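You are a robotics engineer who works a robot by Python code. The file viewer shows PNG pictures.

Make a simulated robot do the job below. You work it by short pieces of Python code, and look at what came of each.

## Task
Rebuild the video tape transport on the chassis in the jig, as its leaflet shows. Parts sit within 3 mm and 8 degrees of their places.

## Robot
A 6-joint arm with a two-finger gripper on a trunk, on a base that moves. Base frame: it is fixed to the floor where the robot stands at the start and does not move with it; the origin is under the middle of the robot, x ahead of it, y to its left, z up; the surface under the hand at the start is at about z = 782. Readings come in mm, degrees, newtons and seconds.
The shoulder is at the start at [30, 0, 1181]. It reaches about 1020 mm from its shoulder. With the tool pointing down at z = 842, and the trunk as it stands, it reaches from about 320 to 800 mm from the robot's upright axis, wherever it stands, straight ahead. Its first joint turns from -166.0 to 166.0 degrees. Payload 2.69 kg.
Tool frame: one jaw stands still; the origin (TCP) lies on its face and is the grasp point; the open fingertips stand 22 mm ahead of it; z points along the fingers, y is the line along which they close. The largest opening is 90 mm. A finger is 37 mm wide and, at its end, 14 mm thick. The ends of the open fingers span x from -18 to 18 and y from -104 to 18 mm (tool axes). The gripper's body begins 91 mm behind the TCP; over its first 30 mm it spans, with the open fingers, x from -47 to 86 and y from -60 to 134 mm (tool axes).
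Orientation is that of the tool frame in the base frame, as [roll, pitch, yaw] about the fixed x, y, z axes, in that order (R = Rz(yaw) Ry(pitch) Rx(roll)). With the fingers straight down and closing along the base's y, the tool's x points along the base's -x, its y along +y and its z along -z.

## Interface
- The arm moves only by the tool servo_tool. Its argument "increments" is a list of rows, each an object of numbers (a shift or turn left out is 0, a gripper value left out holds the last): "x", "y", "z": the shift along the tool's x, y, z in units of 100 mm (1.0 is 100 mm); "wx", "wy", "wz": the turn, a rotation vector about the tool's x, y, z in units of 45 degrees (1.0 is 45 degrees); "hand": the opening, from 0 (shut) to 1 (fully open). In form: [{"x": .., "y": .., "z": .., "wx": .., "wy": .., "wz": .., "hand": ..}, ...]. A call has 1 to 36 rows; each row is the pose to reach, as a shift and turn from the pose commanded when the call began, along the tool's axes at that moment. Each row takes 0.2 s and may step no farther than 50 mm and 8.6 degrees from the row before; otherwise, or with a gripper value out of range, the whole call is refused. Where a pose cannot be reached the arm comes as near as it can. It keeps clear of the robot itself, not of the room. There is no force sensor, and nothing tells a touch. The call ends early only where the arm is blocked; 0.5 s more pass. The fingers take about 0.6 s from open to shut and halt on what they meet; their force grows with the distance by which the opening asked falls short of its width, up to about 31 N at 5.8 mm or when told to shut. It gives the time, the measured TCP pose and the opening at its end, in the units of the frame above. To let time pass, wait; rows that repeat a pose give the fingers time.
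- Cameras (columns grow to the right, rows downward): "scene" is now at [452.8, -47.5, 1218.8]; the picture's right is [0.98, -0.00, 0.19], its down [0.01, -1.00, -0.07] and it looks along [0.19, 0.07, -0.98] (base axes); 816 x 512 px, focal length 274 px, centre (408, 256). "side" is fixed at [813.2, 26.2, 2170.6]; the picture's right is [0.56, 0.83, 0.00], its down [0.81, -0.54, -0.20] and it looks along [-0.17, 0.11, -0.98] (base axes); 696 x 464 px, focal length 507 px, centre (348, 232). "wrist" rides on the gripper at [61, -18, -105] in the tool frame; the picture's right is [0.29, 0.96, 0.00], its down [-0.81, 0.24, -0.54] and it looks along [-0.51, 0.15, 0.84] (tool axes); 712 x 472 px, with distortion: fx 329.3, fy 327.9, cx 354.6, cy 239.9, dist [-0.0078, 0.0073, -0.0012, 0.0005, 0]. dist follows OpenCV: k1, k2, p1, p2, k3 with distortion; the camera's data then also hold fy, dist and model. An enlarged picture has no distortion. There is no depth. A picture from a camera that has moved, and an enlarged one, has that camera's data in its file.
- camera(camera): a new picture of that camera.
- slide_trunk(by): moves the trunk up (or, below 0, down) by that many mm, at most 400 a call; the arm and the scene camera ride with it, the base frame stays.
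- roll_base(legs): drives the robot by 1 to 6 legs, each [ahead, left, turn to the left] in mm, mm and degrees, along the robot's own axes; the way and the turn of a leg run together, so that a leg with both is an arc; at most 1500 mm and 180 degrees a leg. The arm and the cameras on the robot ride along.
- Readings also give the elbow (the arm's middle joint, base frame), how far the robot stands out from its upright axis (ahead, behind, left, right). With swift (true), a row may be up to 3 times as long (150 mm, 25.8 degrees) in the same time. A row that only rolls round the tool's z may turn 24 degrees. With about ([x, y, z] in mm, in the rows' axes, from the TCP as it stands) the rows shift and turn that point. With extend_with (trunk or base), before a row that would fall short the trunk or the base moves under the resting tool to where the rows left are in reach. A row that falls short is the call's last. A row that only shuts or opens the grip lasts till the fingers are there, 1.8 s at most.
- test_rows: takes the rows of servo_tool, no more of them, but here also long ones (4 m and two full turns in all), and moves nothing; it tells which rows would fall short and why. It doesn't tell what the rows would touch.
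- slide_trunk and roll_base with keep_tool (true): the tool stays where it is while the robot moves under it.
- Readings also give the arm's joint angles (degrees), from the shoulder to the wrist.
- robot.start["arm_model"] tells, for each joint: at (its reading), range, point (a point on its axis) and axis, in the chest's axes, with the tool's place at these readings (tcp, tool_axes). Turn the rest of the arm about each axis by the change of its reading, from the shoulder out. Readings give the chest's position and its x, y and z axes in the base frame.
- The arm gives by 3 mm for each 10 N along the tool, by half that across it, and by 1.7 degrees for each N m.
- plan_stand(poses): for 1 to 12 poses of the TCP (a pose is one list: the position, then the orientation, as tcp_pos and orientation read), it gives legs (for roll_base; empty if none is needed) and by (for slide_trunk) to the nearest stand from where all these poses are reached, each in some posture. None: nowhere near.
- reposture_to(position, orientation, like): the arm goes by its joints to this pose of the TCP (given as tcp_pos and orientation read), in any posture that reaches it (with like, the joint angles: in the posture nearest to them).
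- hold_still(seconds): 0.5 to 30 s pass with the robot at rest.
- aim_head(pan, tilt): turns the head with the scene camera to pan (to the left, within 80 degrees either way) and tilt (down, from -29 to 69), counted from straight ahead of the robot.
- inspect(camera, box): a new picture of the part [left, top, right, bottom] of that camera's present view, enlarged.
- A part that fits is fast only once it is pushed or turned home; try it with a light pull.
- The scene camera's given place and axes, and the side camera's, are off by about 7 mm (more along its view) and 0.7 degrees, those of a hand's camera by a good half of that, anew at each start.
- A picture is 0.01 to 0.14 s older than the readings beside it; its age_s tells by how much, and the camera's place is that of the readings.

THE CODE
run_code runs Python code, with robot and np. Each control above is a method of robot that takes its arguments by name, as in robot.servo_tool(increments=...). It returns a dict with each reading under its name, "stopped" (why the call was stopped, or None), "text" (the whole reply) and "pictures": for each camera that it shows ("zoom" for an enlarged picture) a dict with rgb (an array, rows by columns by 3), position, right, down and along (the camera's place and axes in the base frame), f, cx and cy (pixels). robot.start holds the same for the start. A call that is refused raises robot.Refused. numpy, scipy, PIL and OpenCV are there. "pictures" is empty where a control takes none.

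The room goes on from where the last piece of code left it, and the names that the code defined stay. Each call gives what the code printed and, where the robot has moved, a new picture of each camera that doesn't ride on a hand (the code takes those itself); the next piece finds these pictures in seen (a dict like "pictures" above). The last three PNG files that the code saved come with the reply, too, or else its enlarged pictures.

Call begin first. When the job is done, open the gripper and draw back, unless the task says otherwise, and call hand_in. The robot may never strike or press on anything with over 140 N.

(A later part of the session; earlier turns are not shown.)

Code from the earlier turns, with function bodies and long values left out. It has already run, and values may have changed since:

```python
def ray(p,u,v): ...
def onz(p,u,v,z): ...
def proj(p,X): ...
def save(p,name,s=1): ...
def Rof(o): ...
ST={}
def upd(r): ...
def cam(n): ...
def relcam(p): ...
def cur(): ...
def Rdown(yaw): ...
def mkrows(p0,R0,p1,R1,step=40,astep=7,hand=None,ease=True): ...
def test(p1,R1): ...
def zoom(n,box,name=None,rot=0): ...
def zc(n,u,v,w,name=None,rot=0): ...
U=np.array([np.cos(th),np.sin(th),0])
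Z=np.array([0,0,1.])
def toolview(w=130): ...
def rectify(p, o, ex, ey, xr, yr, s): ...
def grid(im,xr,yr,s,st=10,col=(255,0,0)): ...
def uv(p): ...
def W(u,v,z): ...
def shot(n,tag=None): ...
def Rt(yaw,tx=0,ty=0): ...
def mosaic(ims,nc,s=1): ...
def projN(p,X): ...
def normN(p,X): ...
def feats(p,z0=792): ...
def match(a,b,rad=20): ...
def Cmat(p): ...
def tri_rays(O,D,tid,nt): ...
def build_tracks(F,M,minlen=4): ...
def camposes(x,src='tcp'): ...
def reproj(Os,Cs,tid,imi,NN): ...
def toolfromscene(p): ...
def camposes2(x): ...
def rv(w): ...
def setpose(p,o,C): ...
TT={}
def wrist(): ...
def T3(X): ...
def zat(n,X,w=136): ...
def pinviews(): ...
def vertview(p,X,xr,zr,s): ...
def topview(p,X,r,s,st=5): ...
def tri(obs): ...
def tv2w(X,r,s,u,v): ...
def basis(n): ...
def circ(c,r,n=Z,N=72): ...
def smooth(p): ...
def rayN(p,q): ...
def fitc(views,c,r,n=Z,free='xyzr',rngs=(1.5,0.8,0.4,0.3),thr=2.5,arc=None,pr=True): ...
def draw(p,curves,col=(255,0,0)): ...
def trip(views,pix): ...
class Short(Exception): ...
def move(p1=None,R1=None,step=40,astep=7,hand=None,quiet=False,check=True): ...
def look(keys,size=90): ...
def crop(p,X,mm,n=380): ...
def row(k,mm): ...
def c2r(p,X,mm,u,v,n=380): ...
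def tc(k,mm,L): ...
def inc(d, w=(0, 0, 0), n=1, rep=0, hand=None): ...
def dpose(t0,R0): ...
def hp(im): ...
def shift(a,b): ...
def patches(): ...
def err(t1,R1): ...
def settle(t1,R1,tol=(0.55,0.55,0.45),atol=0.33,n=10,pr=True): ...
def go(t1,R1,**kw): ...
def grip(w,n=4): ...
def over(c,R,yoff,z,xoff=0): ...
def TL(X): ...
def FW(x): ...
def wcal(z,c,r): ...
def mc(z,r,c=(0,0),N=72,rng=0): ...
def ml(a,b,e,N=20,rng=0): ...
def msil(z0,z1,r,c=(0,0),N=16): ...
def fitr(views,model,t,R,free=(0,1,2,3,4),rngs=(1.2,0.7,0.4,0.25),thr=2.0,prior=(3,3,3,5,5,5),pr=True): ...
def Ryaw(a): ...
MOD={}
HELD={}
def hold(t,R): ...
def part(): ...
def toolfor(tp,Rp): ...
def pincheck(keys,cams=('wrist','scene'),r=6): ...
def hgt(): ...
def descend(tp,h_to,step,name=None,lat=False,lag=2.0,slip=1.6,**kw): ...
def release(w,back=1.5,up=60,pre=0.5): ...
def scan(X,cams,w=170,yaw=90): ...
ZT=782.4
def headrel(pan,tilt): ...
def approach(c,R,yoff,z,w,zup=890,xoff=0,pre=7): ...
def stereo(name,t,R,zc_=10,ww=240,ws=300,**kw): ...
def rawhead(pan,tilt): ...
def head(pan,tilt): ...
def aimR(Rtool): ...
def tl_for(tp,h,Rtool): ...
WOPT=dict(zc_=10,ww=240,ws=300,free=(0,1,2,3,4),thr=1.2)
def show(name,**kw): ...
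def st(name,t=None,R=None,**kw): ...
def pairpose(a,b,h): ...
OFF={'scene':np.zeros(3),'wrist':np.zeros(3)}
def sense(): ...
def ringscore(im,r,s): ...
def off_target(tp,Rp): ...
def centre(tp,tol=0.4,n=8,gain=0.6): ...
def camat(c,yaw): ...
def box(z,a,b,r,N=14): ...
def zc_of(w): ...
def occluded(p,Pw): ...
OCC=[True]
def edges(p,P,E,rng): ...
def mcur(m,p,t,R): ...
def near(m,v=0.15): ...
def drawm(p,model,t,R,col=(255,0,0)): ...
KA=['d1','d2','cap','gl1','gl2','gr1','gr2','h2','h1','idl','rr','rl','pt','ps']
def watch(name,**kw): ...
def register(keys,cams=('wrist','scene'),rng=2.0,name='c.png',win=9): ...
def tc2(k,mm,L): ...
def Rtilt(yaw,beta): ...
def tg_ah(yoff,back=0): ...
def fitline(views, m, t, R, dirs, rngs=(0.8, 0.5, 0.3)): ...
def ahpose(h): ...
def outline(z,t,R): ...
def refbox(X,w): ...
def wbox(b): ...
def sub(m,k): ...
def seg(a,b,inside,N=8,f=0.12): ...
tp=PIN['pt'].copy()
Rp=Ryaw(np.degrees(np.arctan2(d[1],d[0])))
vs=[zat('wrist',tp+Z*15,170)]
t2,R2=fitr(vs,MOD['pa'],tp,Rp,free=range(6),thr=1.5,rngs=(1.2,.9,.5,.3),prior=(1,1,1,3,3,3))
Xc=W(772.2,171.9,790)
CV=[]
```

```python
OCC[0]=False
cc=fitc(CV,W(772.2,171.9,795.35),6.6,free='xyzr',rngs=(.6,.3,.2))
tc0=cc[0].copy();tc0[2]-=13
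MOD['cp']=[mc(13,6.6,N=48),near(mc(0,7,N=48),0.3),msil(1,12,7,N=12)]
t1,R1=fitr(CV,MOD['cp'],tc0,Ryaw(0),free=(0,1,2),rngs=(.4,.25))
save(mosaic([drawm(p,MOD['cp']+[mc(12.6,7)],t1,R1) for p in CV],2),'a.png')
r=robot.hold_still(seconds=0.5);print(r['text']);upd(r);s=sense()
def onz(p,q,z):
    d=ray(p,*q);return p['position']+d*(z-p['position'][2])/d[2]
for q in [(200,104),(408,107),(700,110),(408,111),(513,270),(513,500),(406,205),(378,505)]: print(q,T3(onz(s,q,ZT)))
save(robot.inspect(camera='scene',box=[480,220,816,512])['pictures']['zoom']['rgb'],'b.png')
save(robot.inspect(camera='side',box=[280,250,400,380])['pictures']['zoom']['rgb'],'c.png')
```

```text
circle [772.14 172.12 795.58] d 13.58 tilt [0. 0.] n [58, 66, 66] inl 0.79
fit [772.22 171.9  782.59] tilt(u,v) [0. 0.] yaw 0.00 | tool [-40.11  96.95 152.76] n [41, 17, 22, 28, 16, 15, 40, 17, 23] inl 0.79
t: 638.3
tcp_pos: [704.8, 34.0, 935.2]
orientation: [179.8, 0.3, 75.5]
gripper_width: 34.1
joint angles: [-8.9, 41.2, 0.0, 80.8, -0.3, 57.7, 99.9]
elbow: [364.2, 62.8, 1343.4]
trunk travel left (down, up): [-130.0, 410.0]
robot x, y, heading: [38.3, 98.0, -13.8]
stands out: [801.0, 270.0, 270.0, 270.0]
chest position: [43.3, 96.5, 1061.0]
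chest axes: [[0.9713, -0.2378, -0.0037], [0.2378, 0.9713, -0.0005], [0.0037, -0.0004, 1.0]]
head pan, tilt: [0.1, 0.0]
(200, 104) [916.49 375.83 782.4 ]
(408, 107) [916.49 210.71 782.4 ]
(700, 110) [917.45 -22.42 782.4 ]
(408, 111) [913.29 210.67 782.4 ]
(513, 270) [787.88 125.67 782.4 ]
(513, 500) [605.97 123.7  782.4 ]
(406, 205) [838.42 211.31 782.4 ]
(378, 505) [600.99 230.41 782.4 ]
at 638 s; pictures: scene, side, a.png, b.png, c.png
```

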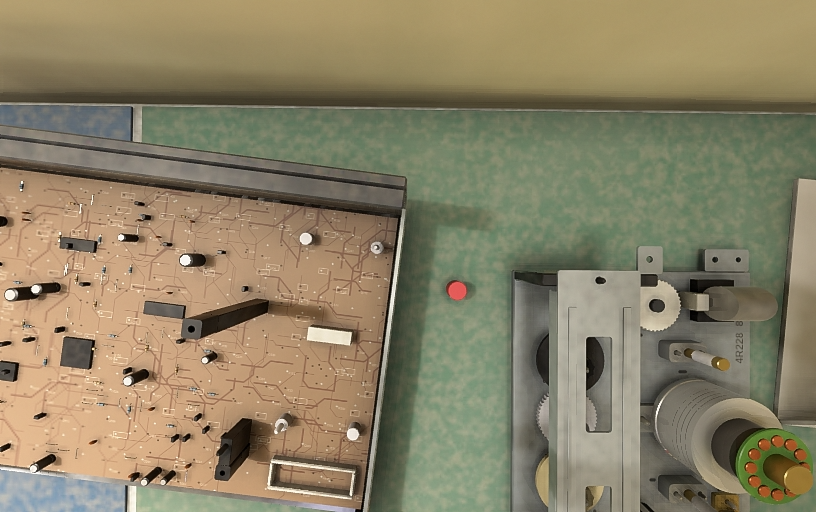

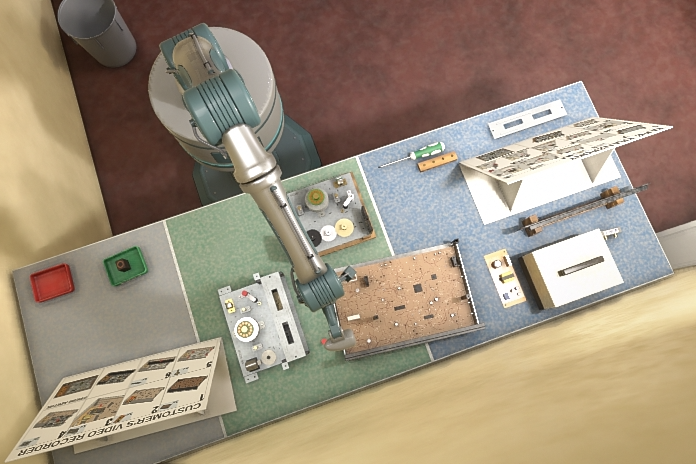

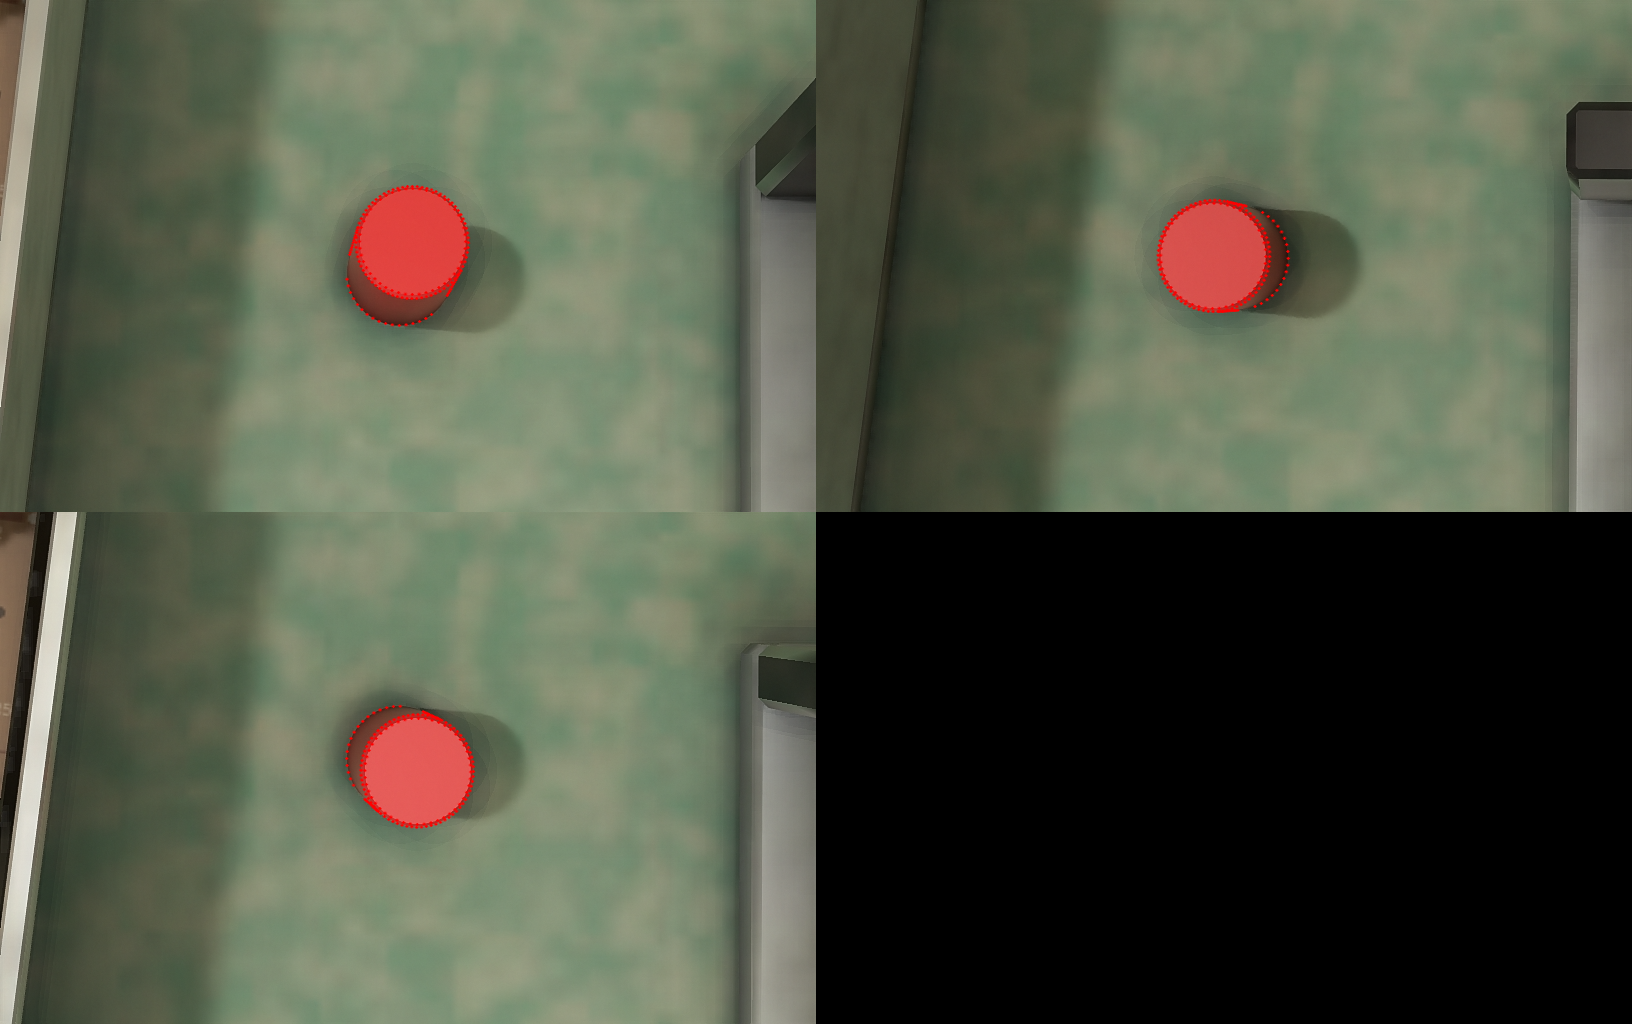

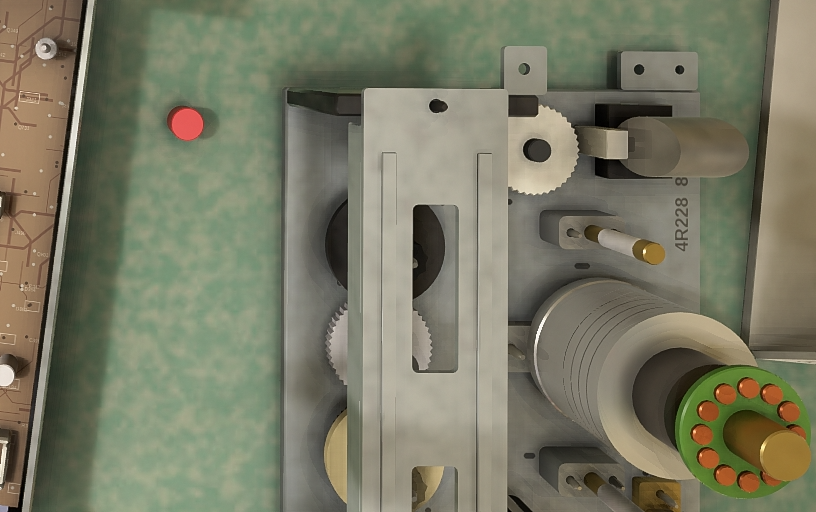

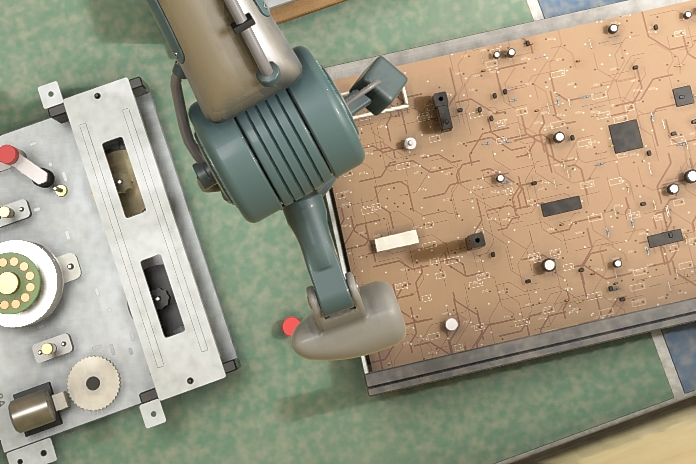

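```python
tcp_=t1.copy();tcp_[2]=ZT+0.1
Rc=Rt(-90,-12)
def cappose(c,R,gap,tiph,xo=0):
    h=R[:,1].copy();h[2]=0;h/=np.linalg.norm(h);yf=OFF['wrist'][1]-0.25
    E=c+7*h+Z*12.6
    t=E-R[:,1]*(yf-gap)+R[:,0]*xo
    tip=t+R@[0,yf,22];t=t+R[:,2]*((c[2]+0.6-tip[2])/R[2,2])
    return t+Z*(tiph-0.6)
print(T3(cappose(tcp_,Rc,0,0.6)))
move(cappose(tcp_,Rc,2.5,125),Rc,hand=19.5/90,step=30)
r=robot.hold_still(seconds=0.5);upd(r);print([l for l in r['text'].split('\n') if 'stands' in l])
move(cappose(tcp_,Rc,2.5,70),Rc,step=20)
save(wrist()['rgb'],'a.png');save(robot.inspect(camera='side',box=[280,250,400,380])['pictures']['zoom']['rgb'],'c.png')
```

```text
[776.71 171.9  804.51]
-> [779.25 170.04 929.25] err [-0.01 -1.86  0.34] [-0.15  0.4  -0.22] w 19.6 j [-4.6, 49.2, 0.0, 67.1, -1.7, 52.0, 96.8]
['stands out: [888.0, 270.0, 270.0, 270.0]']
-> [778.76 173.28 872.89] err [-0.5   1.38 -1.03] [ 0.28 -0.04 -0.28] w 19.6 j [-4.8, 52.8, 0.0, 69.5, -1.5, 45.5, 97.0]
at 641 s; pictures: scene, side, a.png, c.png
```

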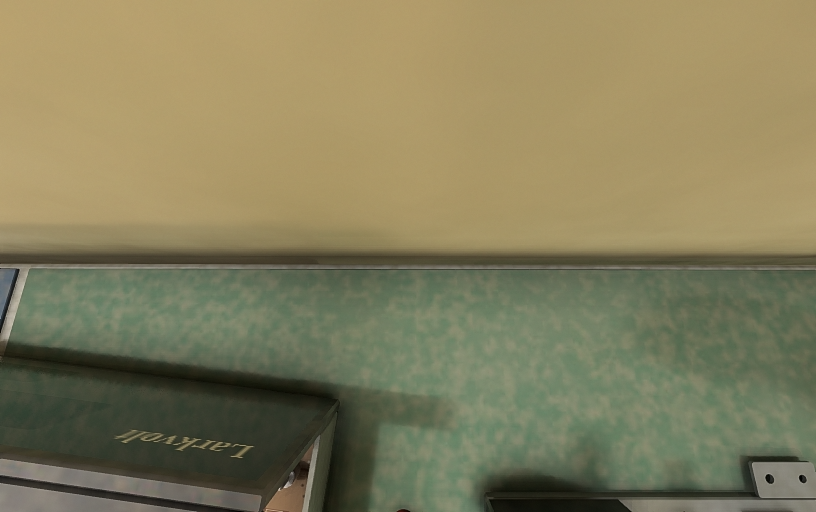

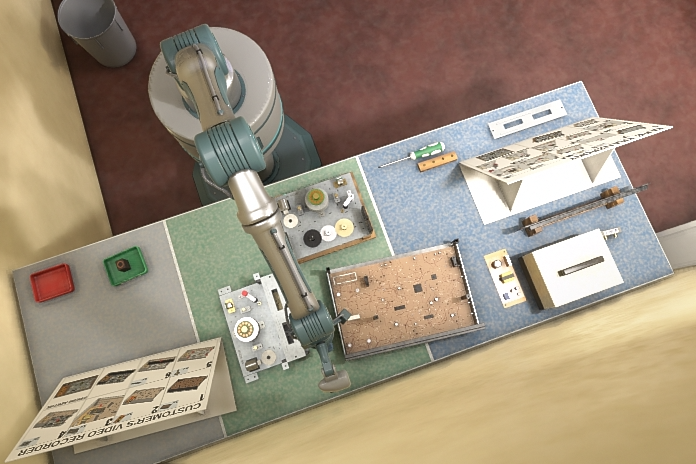

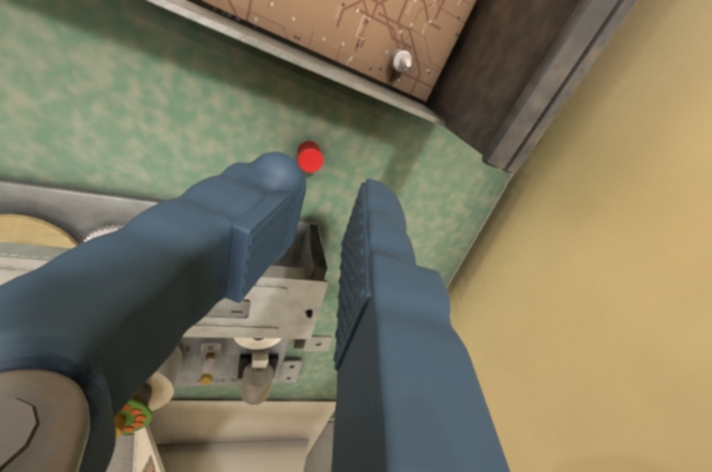

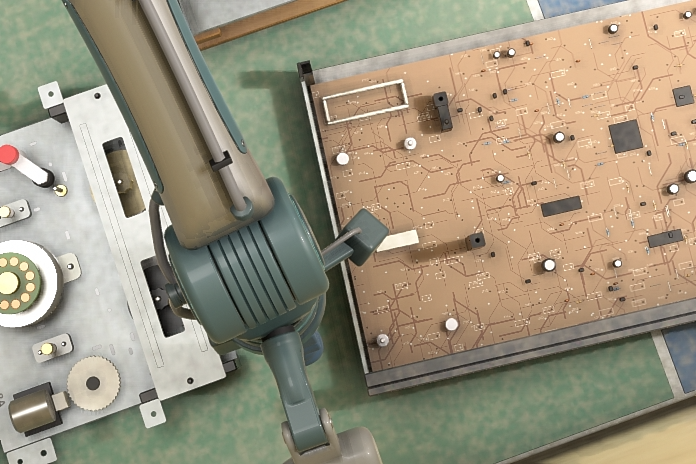

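```python
go(cappose(tcp_,Rc,2.5,40),Rc,step=12,tol=(1,1,1.5))
go(cappose(tcp_,Rc,2.5,18),Rc,step=8,tol=(.6,.6,1))
OCC[0]=True
vw=zat('wrist',tcp_+Z*8,136)
MOD['cp']=[mc(13,6.6,N=48),near(mc(0,7,N=48),0.3),msil(1,12,7,N=12)]
t2,R2=fitr([vw],MOD['cp'],tcp_,Ryaw(0),free=(0,1),rngs=(1.5,.9,.5,.3));print(T3(t2-tcp_),TT['R'].T@(t2-tcp_))
save(drawm(vw,MOD['cp'],t2,R2),'a.png');save(wrist()['rgb'],'b.png')
```

```text
settled 0 [780.23 171.51 843.62] err [ 0.96 -0.39 -0.3 ] [-0.22  0.09  0.25]
settled 1 [779.26 171.86 822.46] err [-0.   -0.04  0.55] [ 0.23 -0.29  0.22]
fit [772.41 171.29 782.5 ] tilt(u,v) [0. 0.] yaw 0.00 | tool [ -0.71 -15.2   37.59] n [36, 12, 12] inl 0.80
[ 0.18 -0.61  0.  ] [-0.61  0.18  0.04]
at 644 s; pictures: scene, side, a.png, b.png
```

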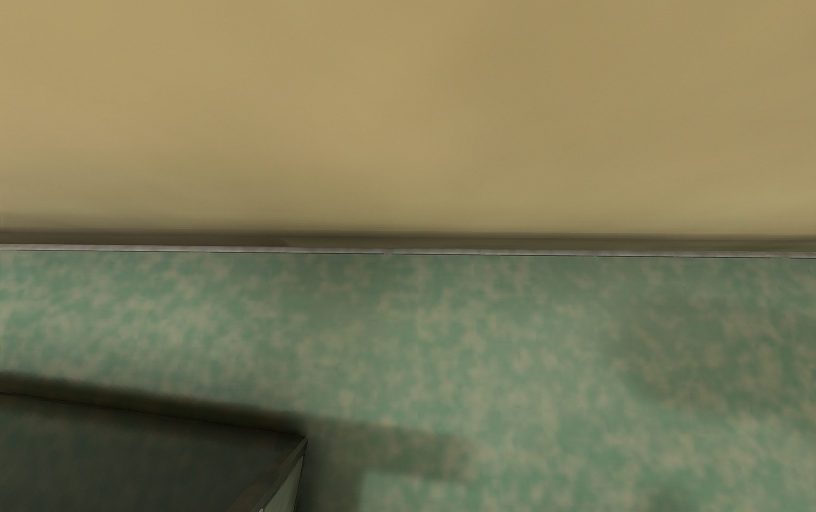

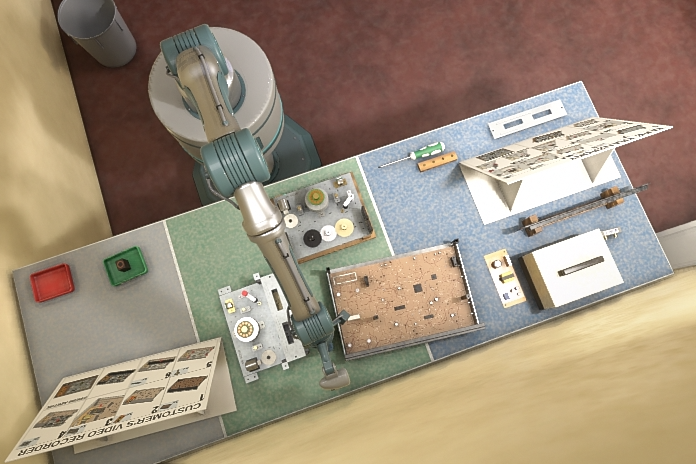

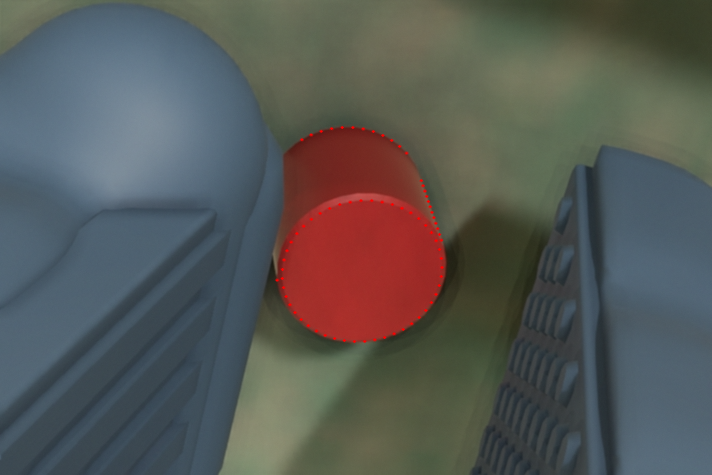

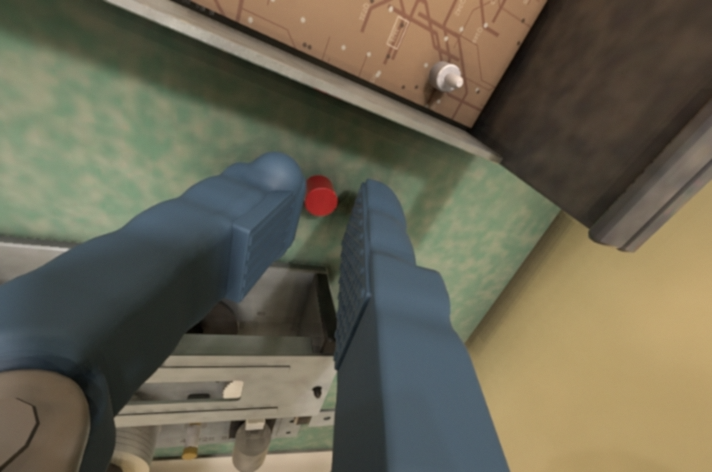

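```python
OFF['wrist']=OFF['wrist']-TT['R'].T@(t2-tcp_)*[1,1,0];sense()
go(cappose(tcp_,Rc,2.0,6),Rc,step=5,tol=(.5,.8,.8))
go(cappose(tcp_,Rc,1.5,1.6),Rc,step=3,tol=(.5,.8,.5))
def capstate():
    R=TT['R'];h=R[:,1].copy();h[2]=0;h/=np.linalg.norm(h);yf=OFF['wrist'][1]-0.25;w=ST['gripper_width']
    print('gap %.2f tip %.2f bar centre %.2f x %.2f'%(yf-TL(tcp_+7*h+Z*12.6)[1],FW([0,yf,22])[2]-ZT,FW([0,-w-7+yf,zc_of(w)])[2]-ZT,TL(tcp_)[0]))
capstate()
vw=zat('wrist',tcp_+Z*8,136)
t2,R2=fitr([vw],MOD['cp'],tcp_,Ryaw(0),free=(0,1),rngs=(.9,.5,.3));print(T3(t2-tcp_))
save(drawm(vw,MOD['cp'],t2,R2),'a.png');save(wrist()['rgb'],'b.png')
```

```text
settled 0 [779.37 171.4  810.27] err [ 0.44 -0.5   0.32] [-0.14  0.3  -0.23]
settled 0 [778.74 171.98 805.71] err [0.32 0.08 0.16] [-0.13 -0.2  -0.24]
gap 2.09 tip 1.88 bar centre 9.48 x -0.05
fit [772.19 171.98 782.5 ] tilt(u,v) [0. 0.] yaw 0.00 | tool [  0.02 -11.31  21.31] n [42, 18, 24] inl 0.89
[-0.04  0.08  0.  ]
at 645 s; pictures: scene, side, a.png, b.png
```

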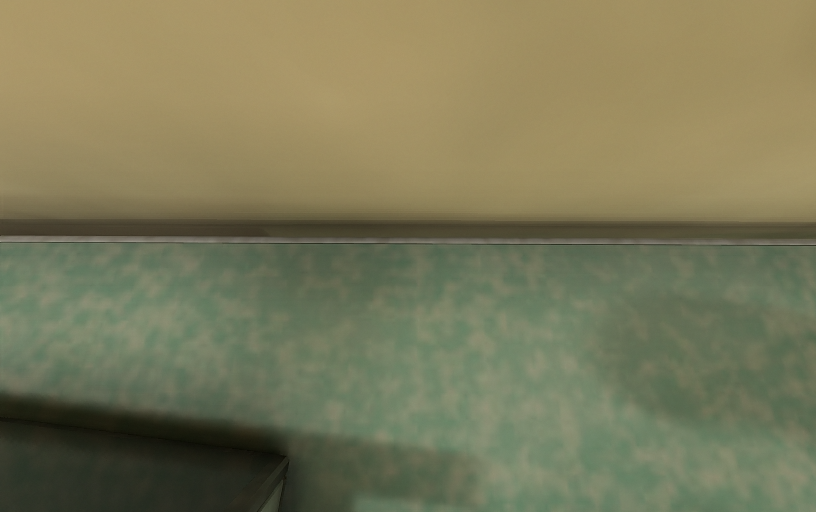

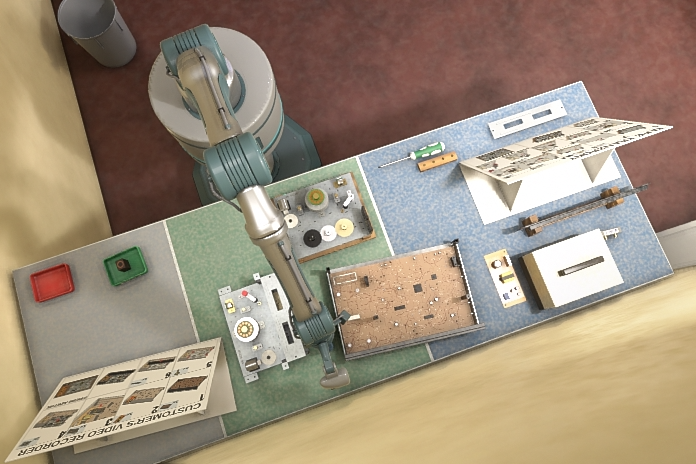

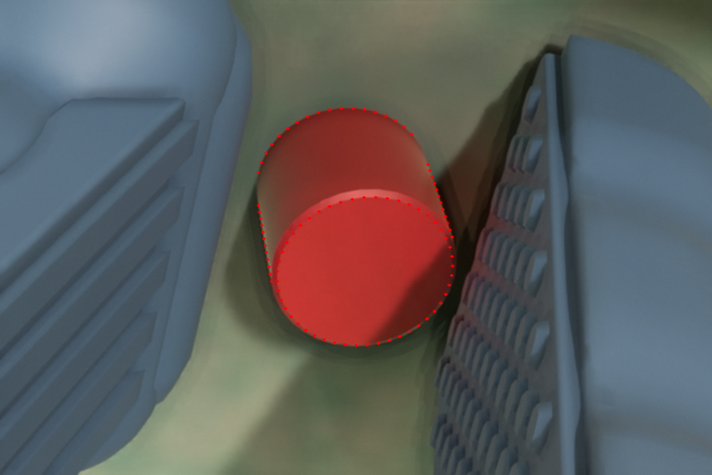

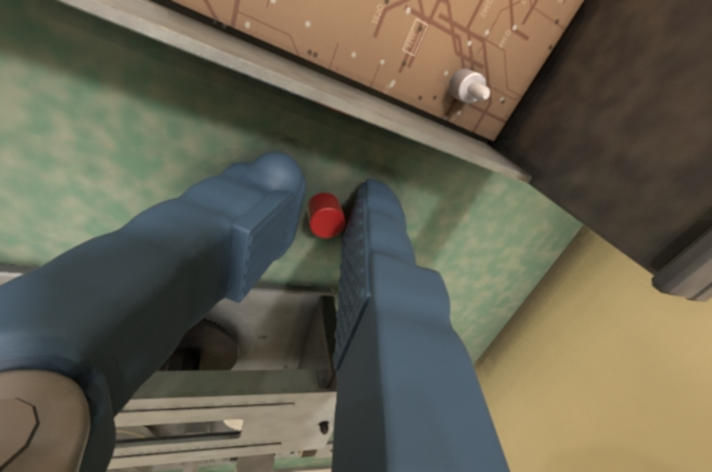

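```python
settle(cappose(tcp_,Rc,0.9,1.2),Rc,tol=(.45,.9,.5),atol=.45);capstate()
grip(16.4,3);capstate()
settle(cappose(tcp_,Rc,0.2,0.6),Rc,tol=(.45,.9,.4),atol=.45);capstate()
grip(13.2,4);capstate()
vw=zat('wrist',tcp_+Z*8,136)
t2,R2=fitr([vw],MOD['cp'],tcp_,Ryaw(0),free=(0,1,3,4),rngs=(1.2,.9,.5,.3));print(T3(t2-tcp_))
save(drawm(vw,MOD['cp'],t2,R2),'a.png')
```

```text
settled 1 [777.82 172.26 805.13] err [ 0.02  0.36 -0.02] [-0.14 -0.19 -0.24]
gap 1.07 tip 1.30 bar centre 8.91 x -0.33
grip 16.4 -> 16.5 [777.91 172.62 804.73] None
gap 1.07 tip 0.89 bar centre 10.03 x -0.63
settled 1 [776.87 171.88 804.54] err [-0.22 -0.02 -0.01] [-0.15 -0.12  0.26]
gap 0.01 tip 0.70 bar centre 9.85 x 0.10
grip 13.2 -> 13.8 [776.98 172.3  804.33] None
gap 0.06 tip 0.49 bar centre 11.07 x -0.31
fit [772.16 171.65 782.49] tilt(u,v) [-1.2   2.75] yaw 0.03 | tool [-0.56 -9.29 20.35] n [34, 10, 12] inl 0.74
[-0.07 -0.25 -0.01]
at 648 s; pictures: scene, side, a.png
```

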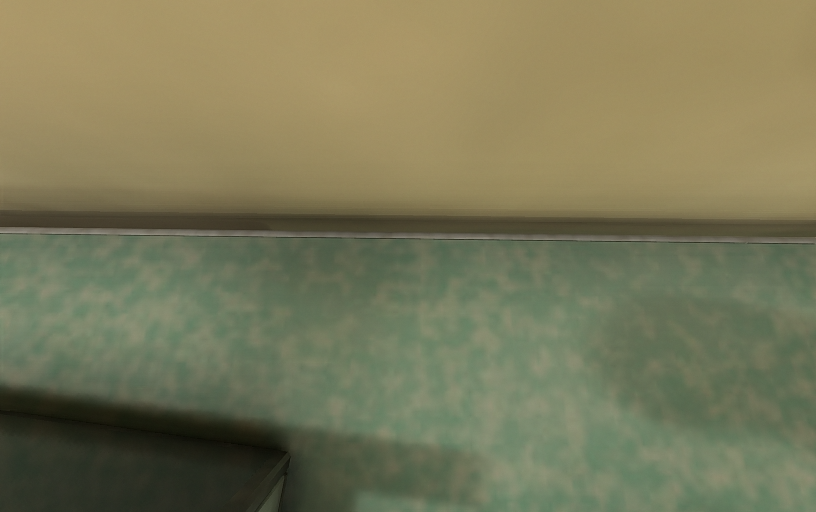

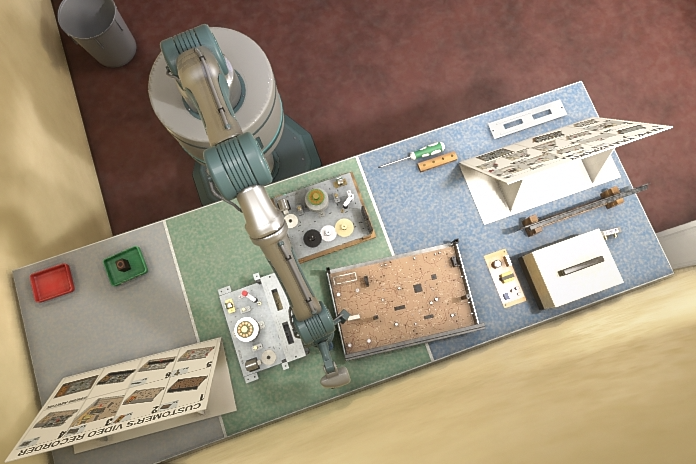

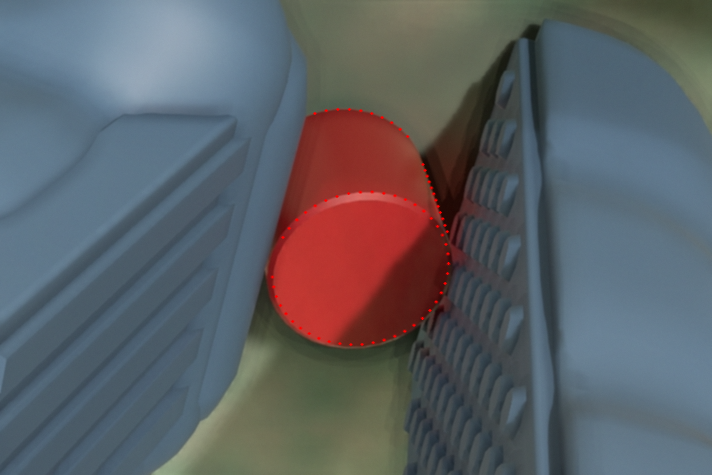

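```python
MOD['cp']=[mc(12.6,7,N=60),near(mc(0,7,N=60),0.3),msil(1,12,7,N=12)]
t2,R2=fitr([vw],MOD['cp'],tcp_,Ryaw(0),free=(0,1,3,4),rngs=(.4,.3,.2));print(T3(t2-tcp_))
grip(10.1,4);capstate()
WOPT.update(zc_=8,ww=136,ws=0,free=(0,1,3,4),thr=1.2,rngs=(0.6,0.4,0.25),prior=(1,1,1,5,5,5))
t3,R3=st('cp',tcp_,Ryaw(0));print(T3(t3-tcp_))
im0=wbox(refbox(tcp_+Z*8,136));bx=refbox(tcp_+Z*8,136)
inc(Z*3,n=2);inc(Z*5,n=2);print(ST['gripper_width'])
t3,R3=show('cp',free=(0,1,2,3,4));print(T3(t3-part()[0]),np.degrees(T3(R3[:,2])[:2]))
save(mosaic([im0,wbox(bx)],2),'b.png')
```

```text
fit [772.08 171.82 782.5 ] tilt(u,v) [-0.16  0.03] yaw 0.00 | tool [-0.39 -9.36 20.32] n [44, 12, 12] inl 0.97
[-0.14 -0.08 -0.  ]
grip 10.1 -> 12.4 [777.09 171.91 804.44] None
gap 0.17 tip 0.59 bar centre 11.99 x 0.09
fit [772.56 171.15 782.5 ] tilt(u,v) [1.65 0.04] yaw 0.00 | tool [-0.66 -8.98 20.54] n [39, 10, 12] inl 0.90
[ 0.34 -0.75 -0.  ]
12.4
[-0.05  0.07 -0.06] [ 1.84 -0.3 ]
at 651 s; pictures: scene, side, a.png, b.png
```

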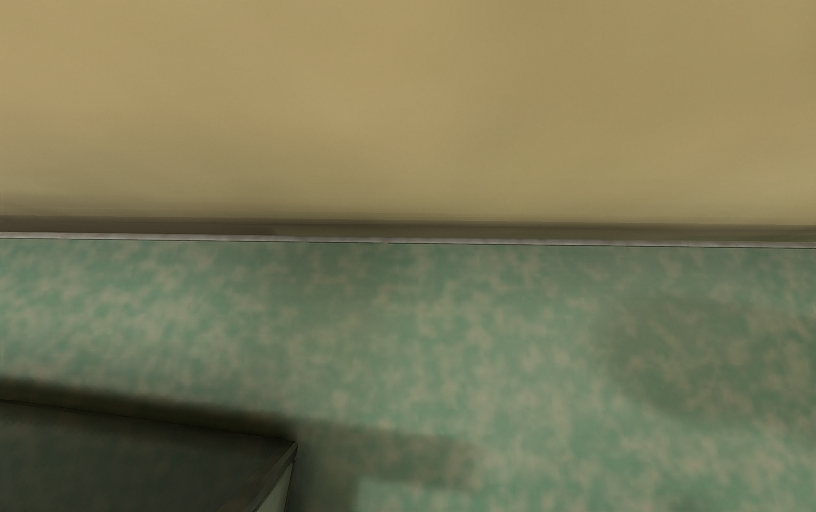

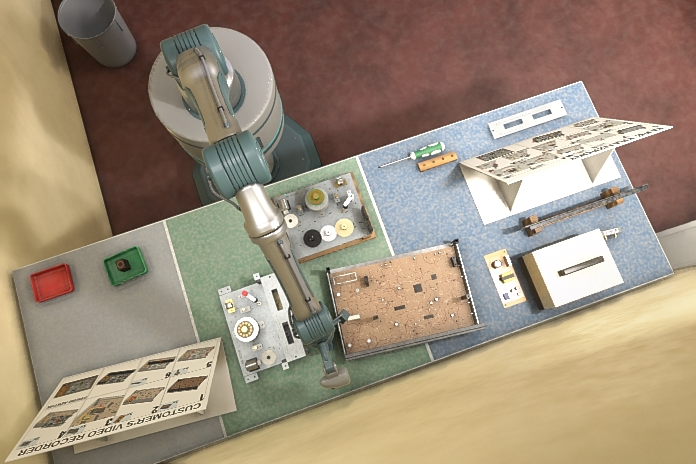

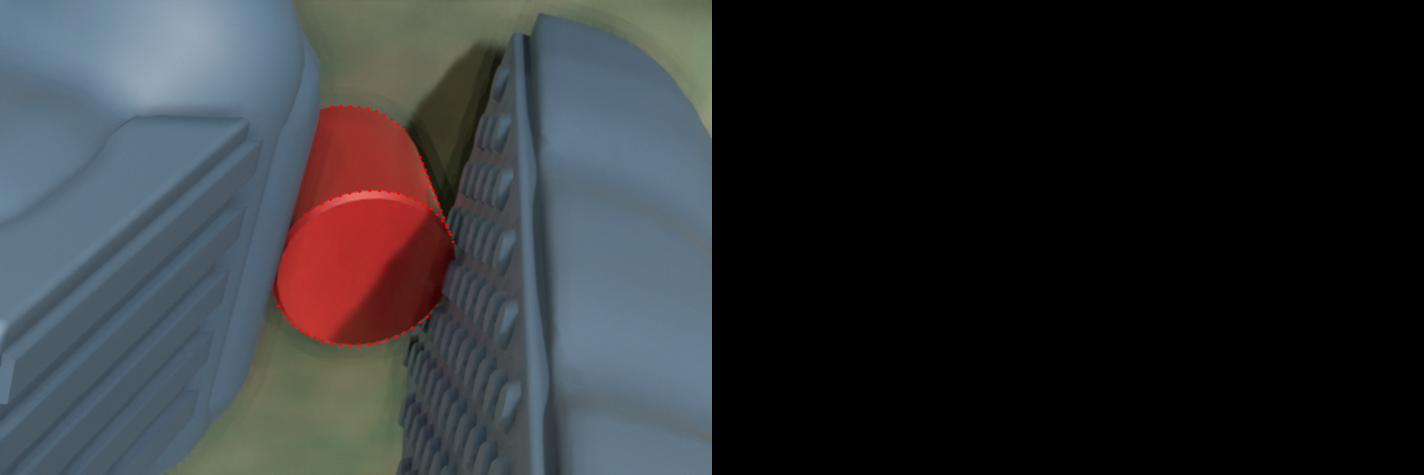

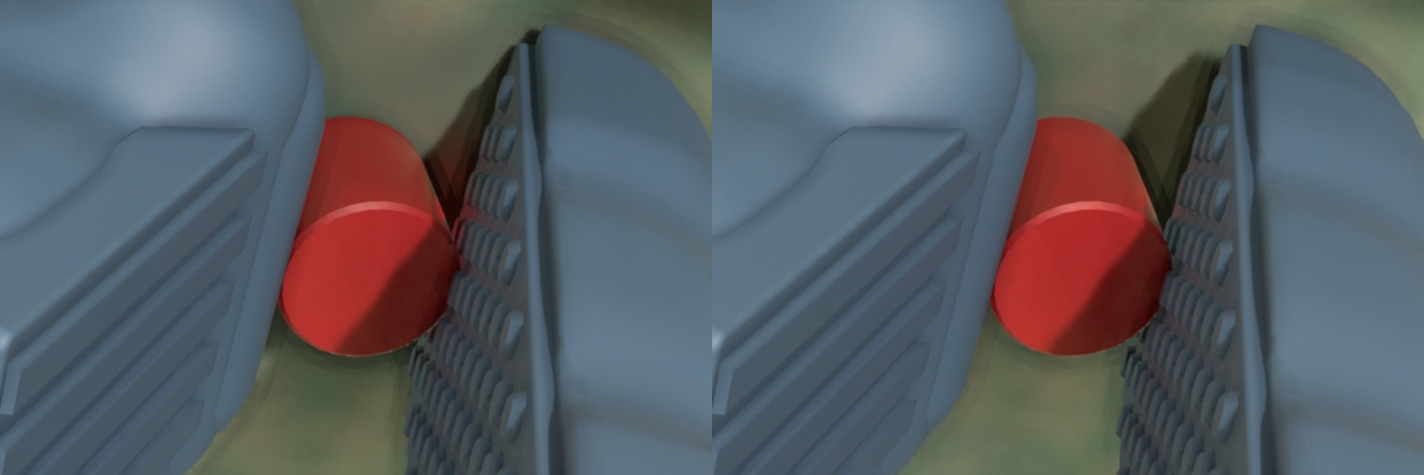

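```python
move(TT['t']+Z*40,None,step=15,quiet=True)
move(TT['t']+Z*90-U*8,None,step=25)
t3,R3=show('cp',free=(0,1,2,3,4));print(T3(t3-part()[0]),np.degrees(T3(R3[:,2])[:2]),ST['gripper_width'])
Rk=aimR(Rt(-54,-12))
t_,R_=tl_for(tp,95,Rk)
move(t_,R_,step=25)
t_,R_=tl_for(tp,52,Rk);go(t_,R_,step=12)
o0=OFF['wrist'].copy()
register(KA,cams=('wrist',))
HELD['t']=HELD['t']+(OFF['wrist']-o0)
t3,R3=show('cp',free=(0,1,2,3,4));print(T3(t3-part()[0]),np.degrees(T3(R3[:,2])[:2]),ST['gripper_width'])
save(wrist()['rgb'],'b.png')
```

```text
-> [768.07 171.73 943.32] err [ 0.62 -0.06  0.96] [-0.    0.03  0.  ] w 12.4 j [-4.9, 46.6, 0.0, 70.0, -1.8, 51.4, 96.5]
[-0.12  0.05 -0.08] [ 2.15 -0.22] 12.4
-> [438.05 369.61 932.51] err [-0.08  1.85 -0.91] [-0.02 -0.25 -0.14] w 12.4 j [-33.0, 17.0, 0.0, 125.4, 0.2, 23.7, 87.9]
settled 1 [437.8  368.07 890.07] err [-0.32  0.31 -0.35] [ 0.01 -0.19 -0.21]
wrist camera shift [ 0.64 -0.19 -0.23] res 0.07 3
OFF {'scene': array([0., 0., 0.]), 'wrist': array([ 0.96,  0.92, -0.1 ])}
[ 0.01 -0.04 -0.25] [ 0.19 -0.19] 12.4
at 659 s; pictures: scene, side, c.png, a.png, b.png
```

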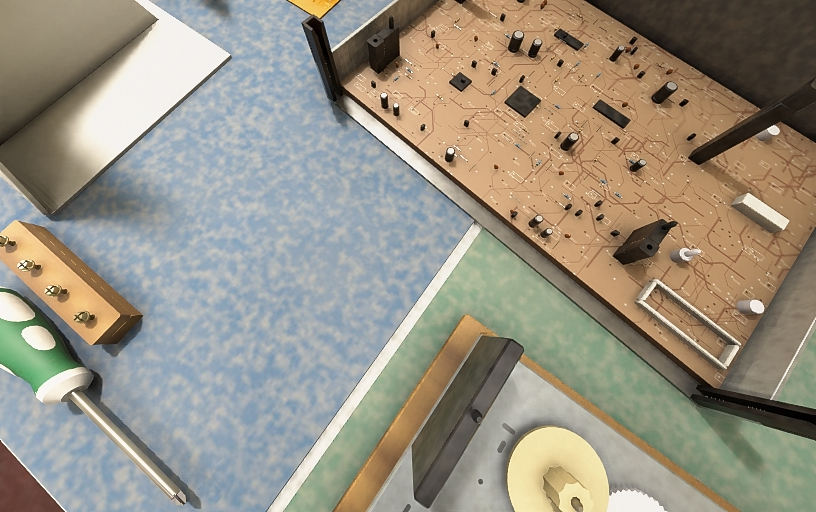

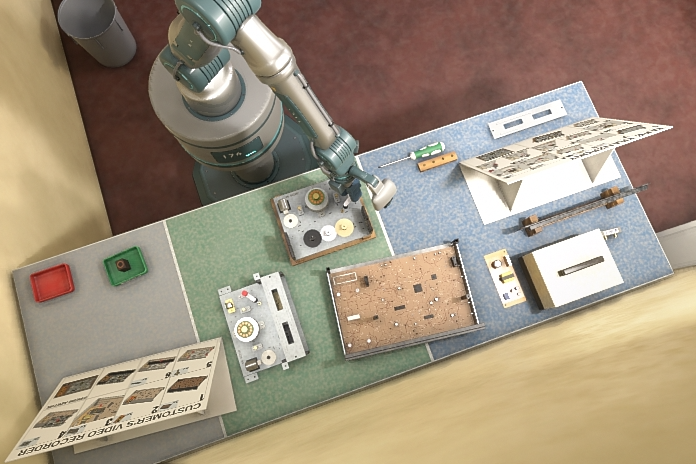

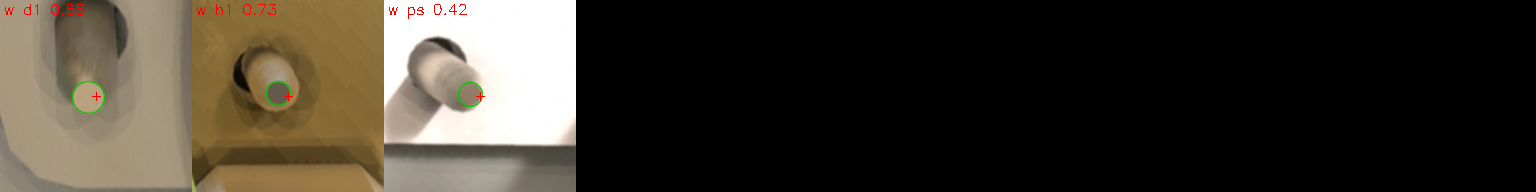

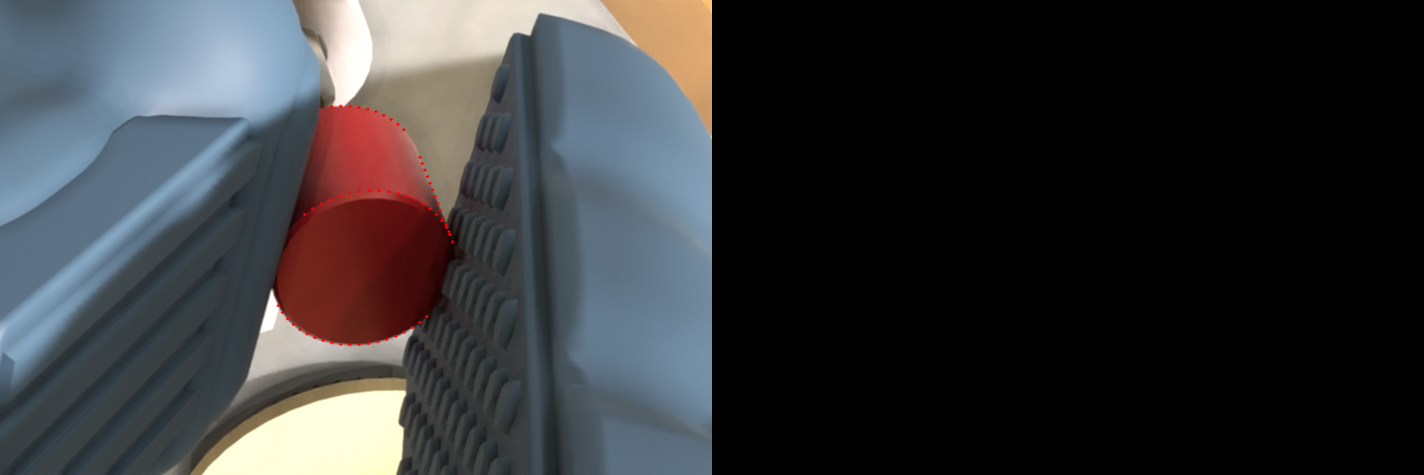

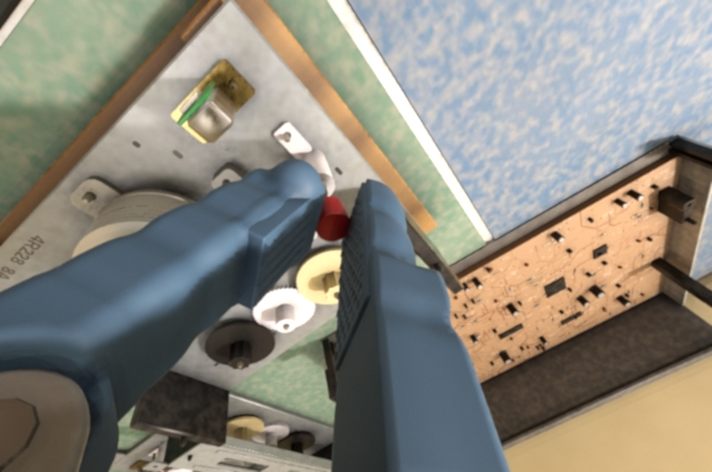

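```python
WOPT.update(free=(0,1,2,3,4))
t_,R_=tl_for(tp,42,Rk);go(t_,R_,step=4,tol=(.4,.4,.6))
print(T3(part()[0]-tp))
ok=descend(tp,33,1.25,'cp',lat=True,slip=1.0,lag=1.3)
show('cp');save(wrist()['rgb'],'b.png')
```

```text
settled 0 [437.52 367.61 880.29] err [ 0.04 -0.34 -0.36] [0.31 0.27 0.25]
[-0.06 -0.23 41.64]
h 39.6 lat 0.46 -1.03 lag -0.8 w 12.4 inhand [-0.03  0.03 -0.17] tilt [ 0.54 -0.71]
h 38.5 lat 0.62 -0.49 lag -0.7 w 12.4 inhand [-0.09  0.04 -0.09] tilt [ 0.62 -0.57]
h 37.2 lat 0.65 -0.18 lag -0.8 w 12.4 inhand [-0.1   0.04 -0.1 ] tilt [ 0.66 -0.59]
h 36.4 lat -0.22 -0.50 lag -0.3 w 12.4 inhand [-0.07  0.03 -0.14] tilt [ 0.67 -0.6 ]
h 34.9 lat -0.02 -0.03 lag -0.6 w 12.4 inhand [-0.05  0.02 -0.16] tilt [ 0.61 -0.6 ]
h 32.9 lat 0.08 -0.39 lag -1.3 w 12.4 inhand [-0.07  0.02 -0.15] tilt [ 0.66 -0.53]
h 32.7 lat -0.22 -0.47 lag -0.3 w 12.4 inhand [-0.04  0.04 -0.15] tilt [ 0.48 -0.64]
at 665 s; pictures: scene, side, a.png, b.png
```

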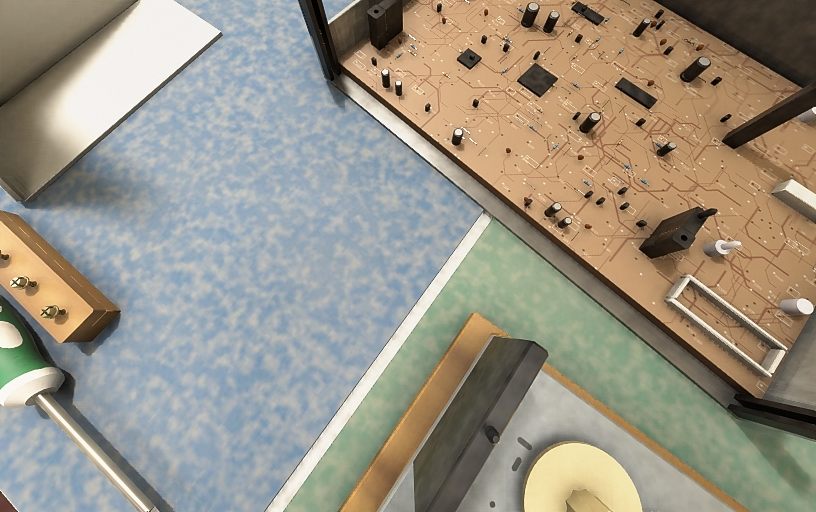

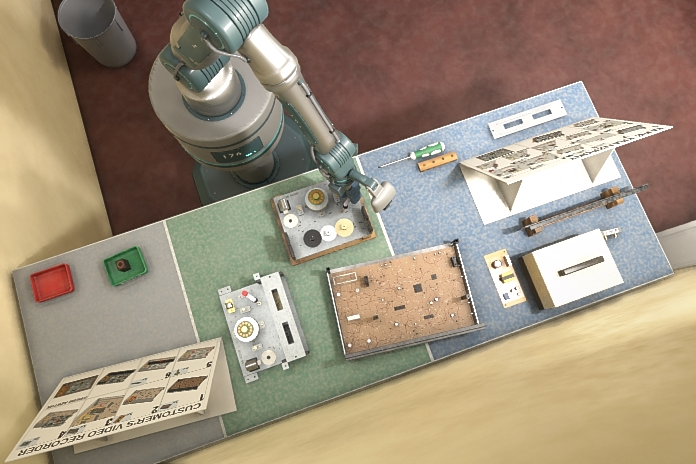

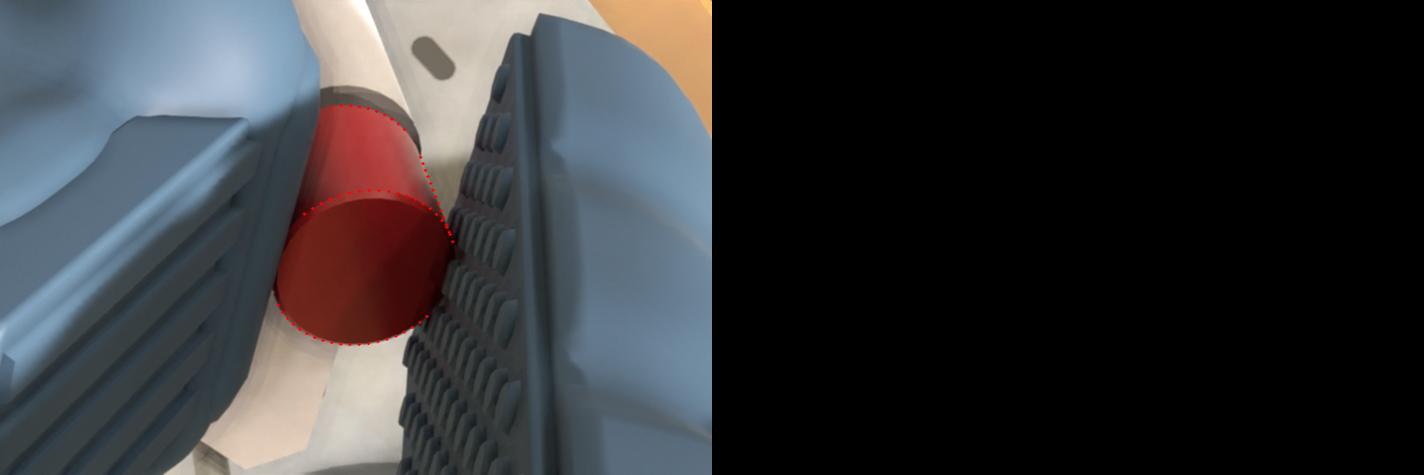

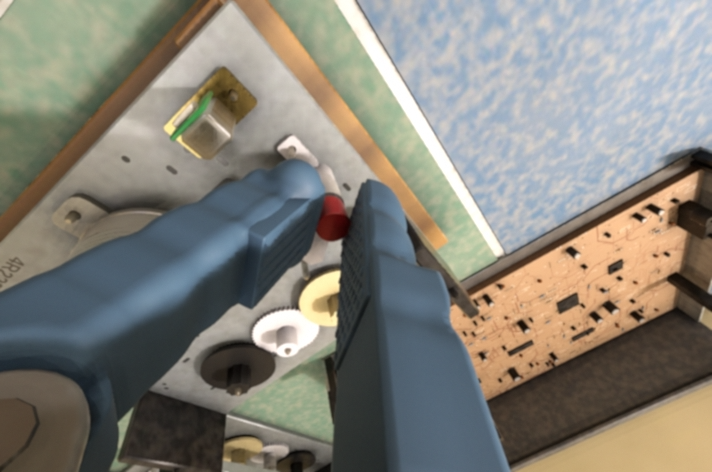

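```python
ok=descend(tp,29.7,1.0,'cp',lat=False,slip=0.9,lag=1.6)
show('cp')
```

```text
h 31.4 lat -0.39 -0.49 lag -0.2 w 12.4 inhand [ 0.01  0.06 -0.2 ] tilt [ 0.31 -0.74]
h 31.3 lat -0.51 -0.54 lag 0.6 w 12.4 inhand [ 0.03  0.1  -0.22] tilt [ 0.26 -0.89]
h 29.7 lat -0.35 -0.34 lag -0.0 w 12.4 inhand [ 0.33  0.29 -0.42] tilt [-0.43 -1.79]
at 666 s; pictures: scene, side, a.png
```

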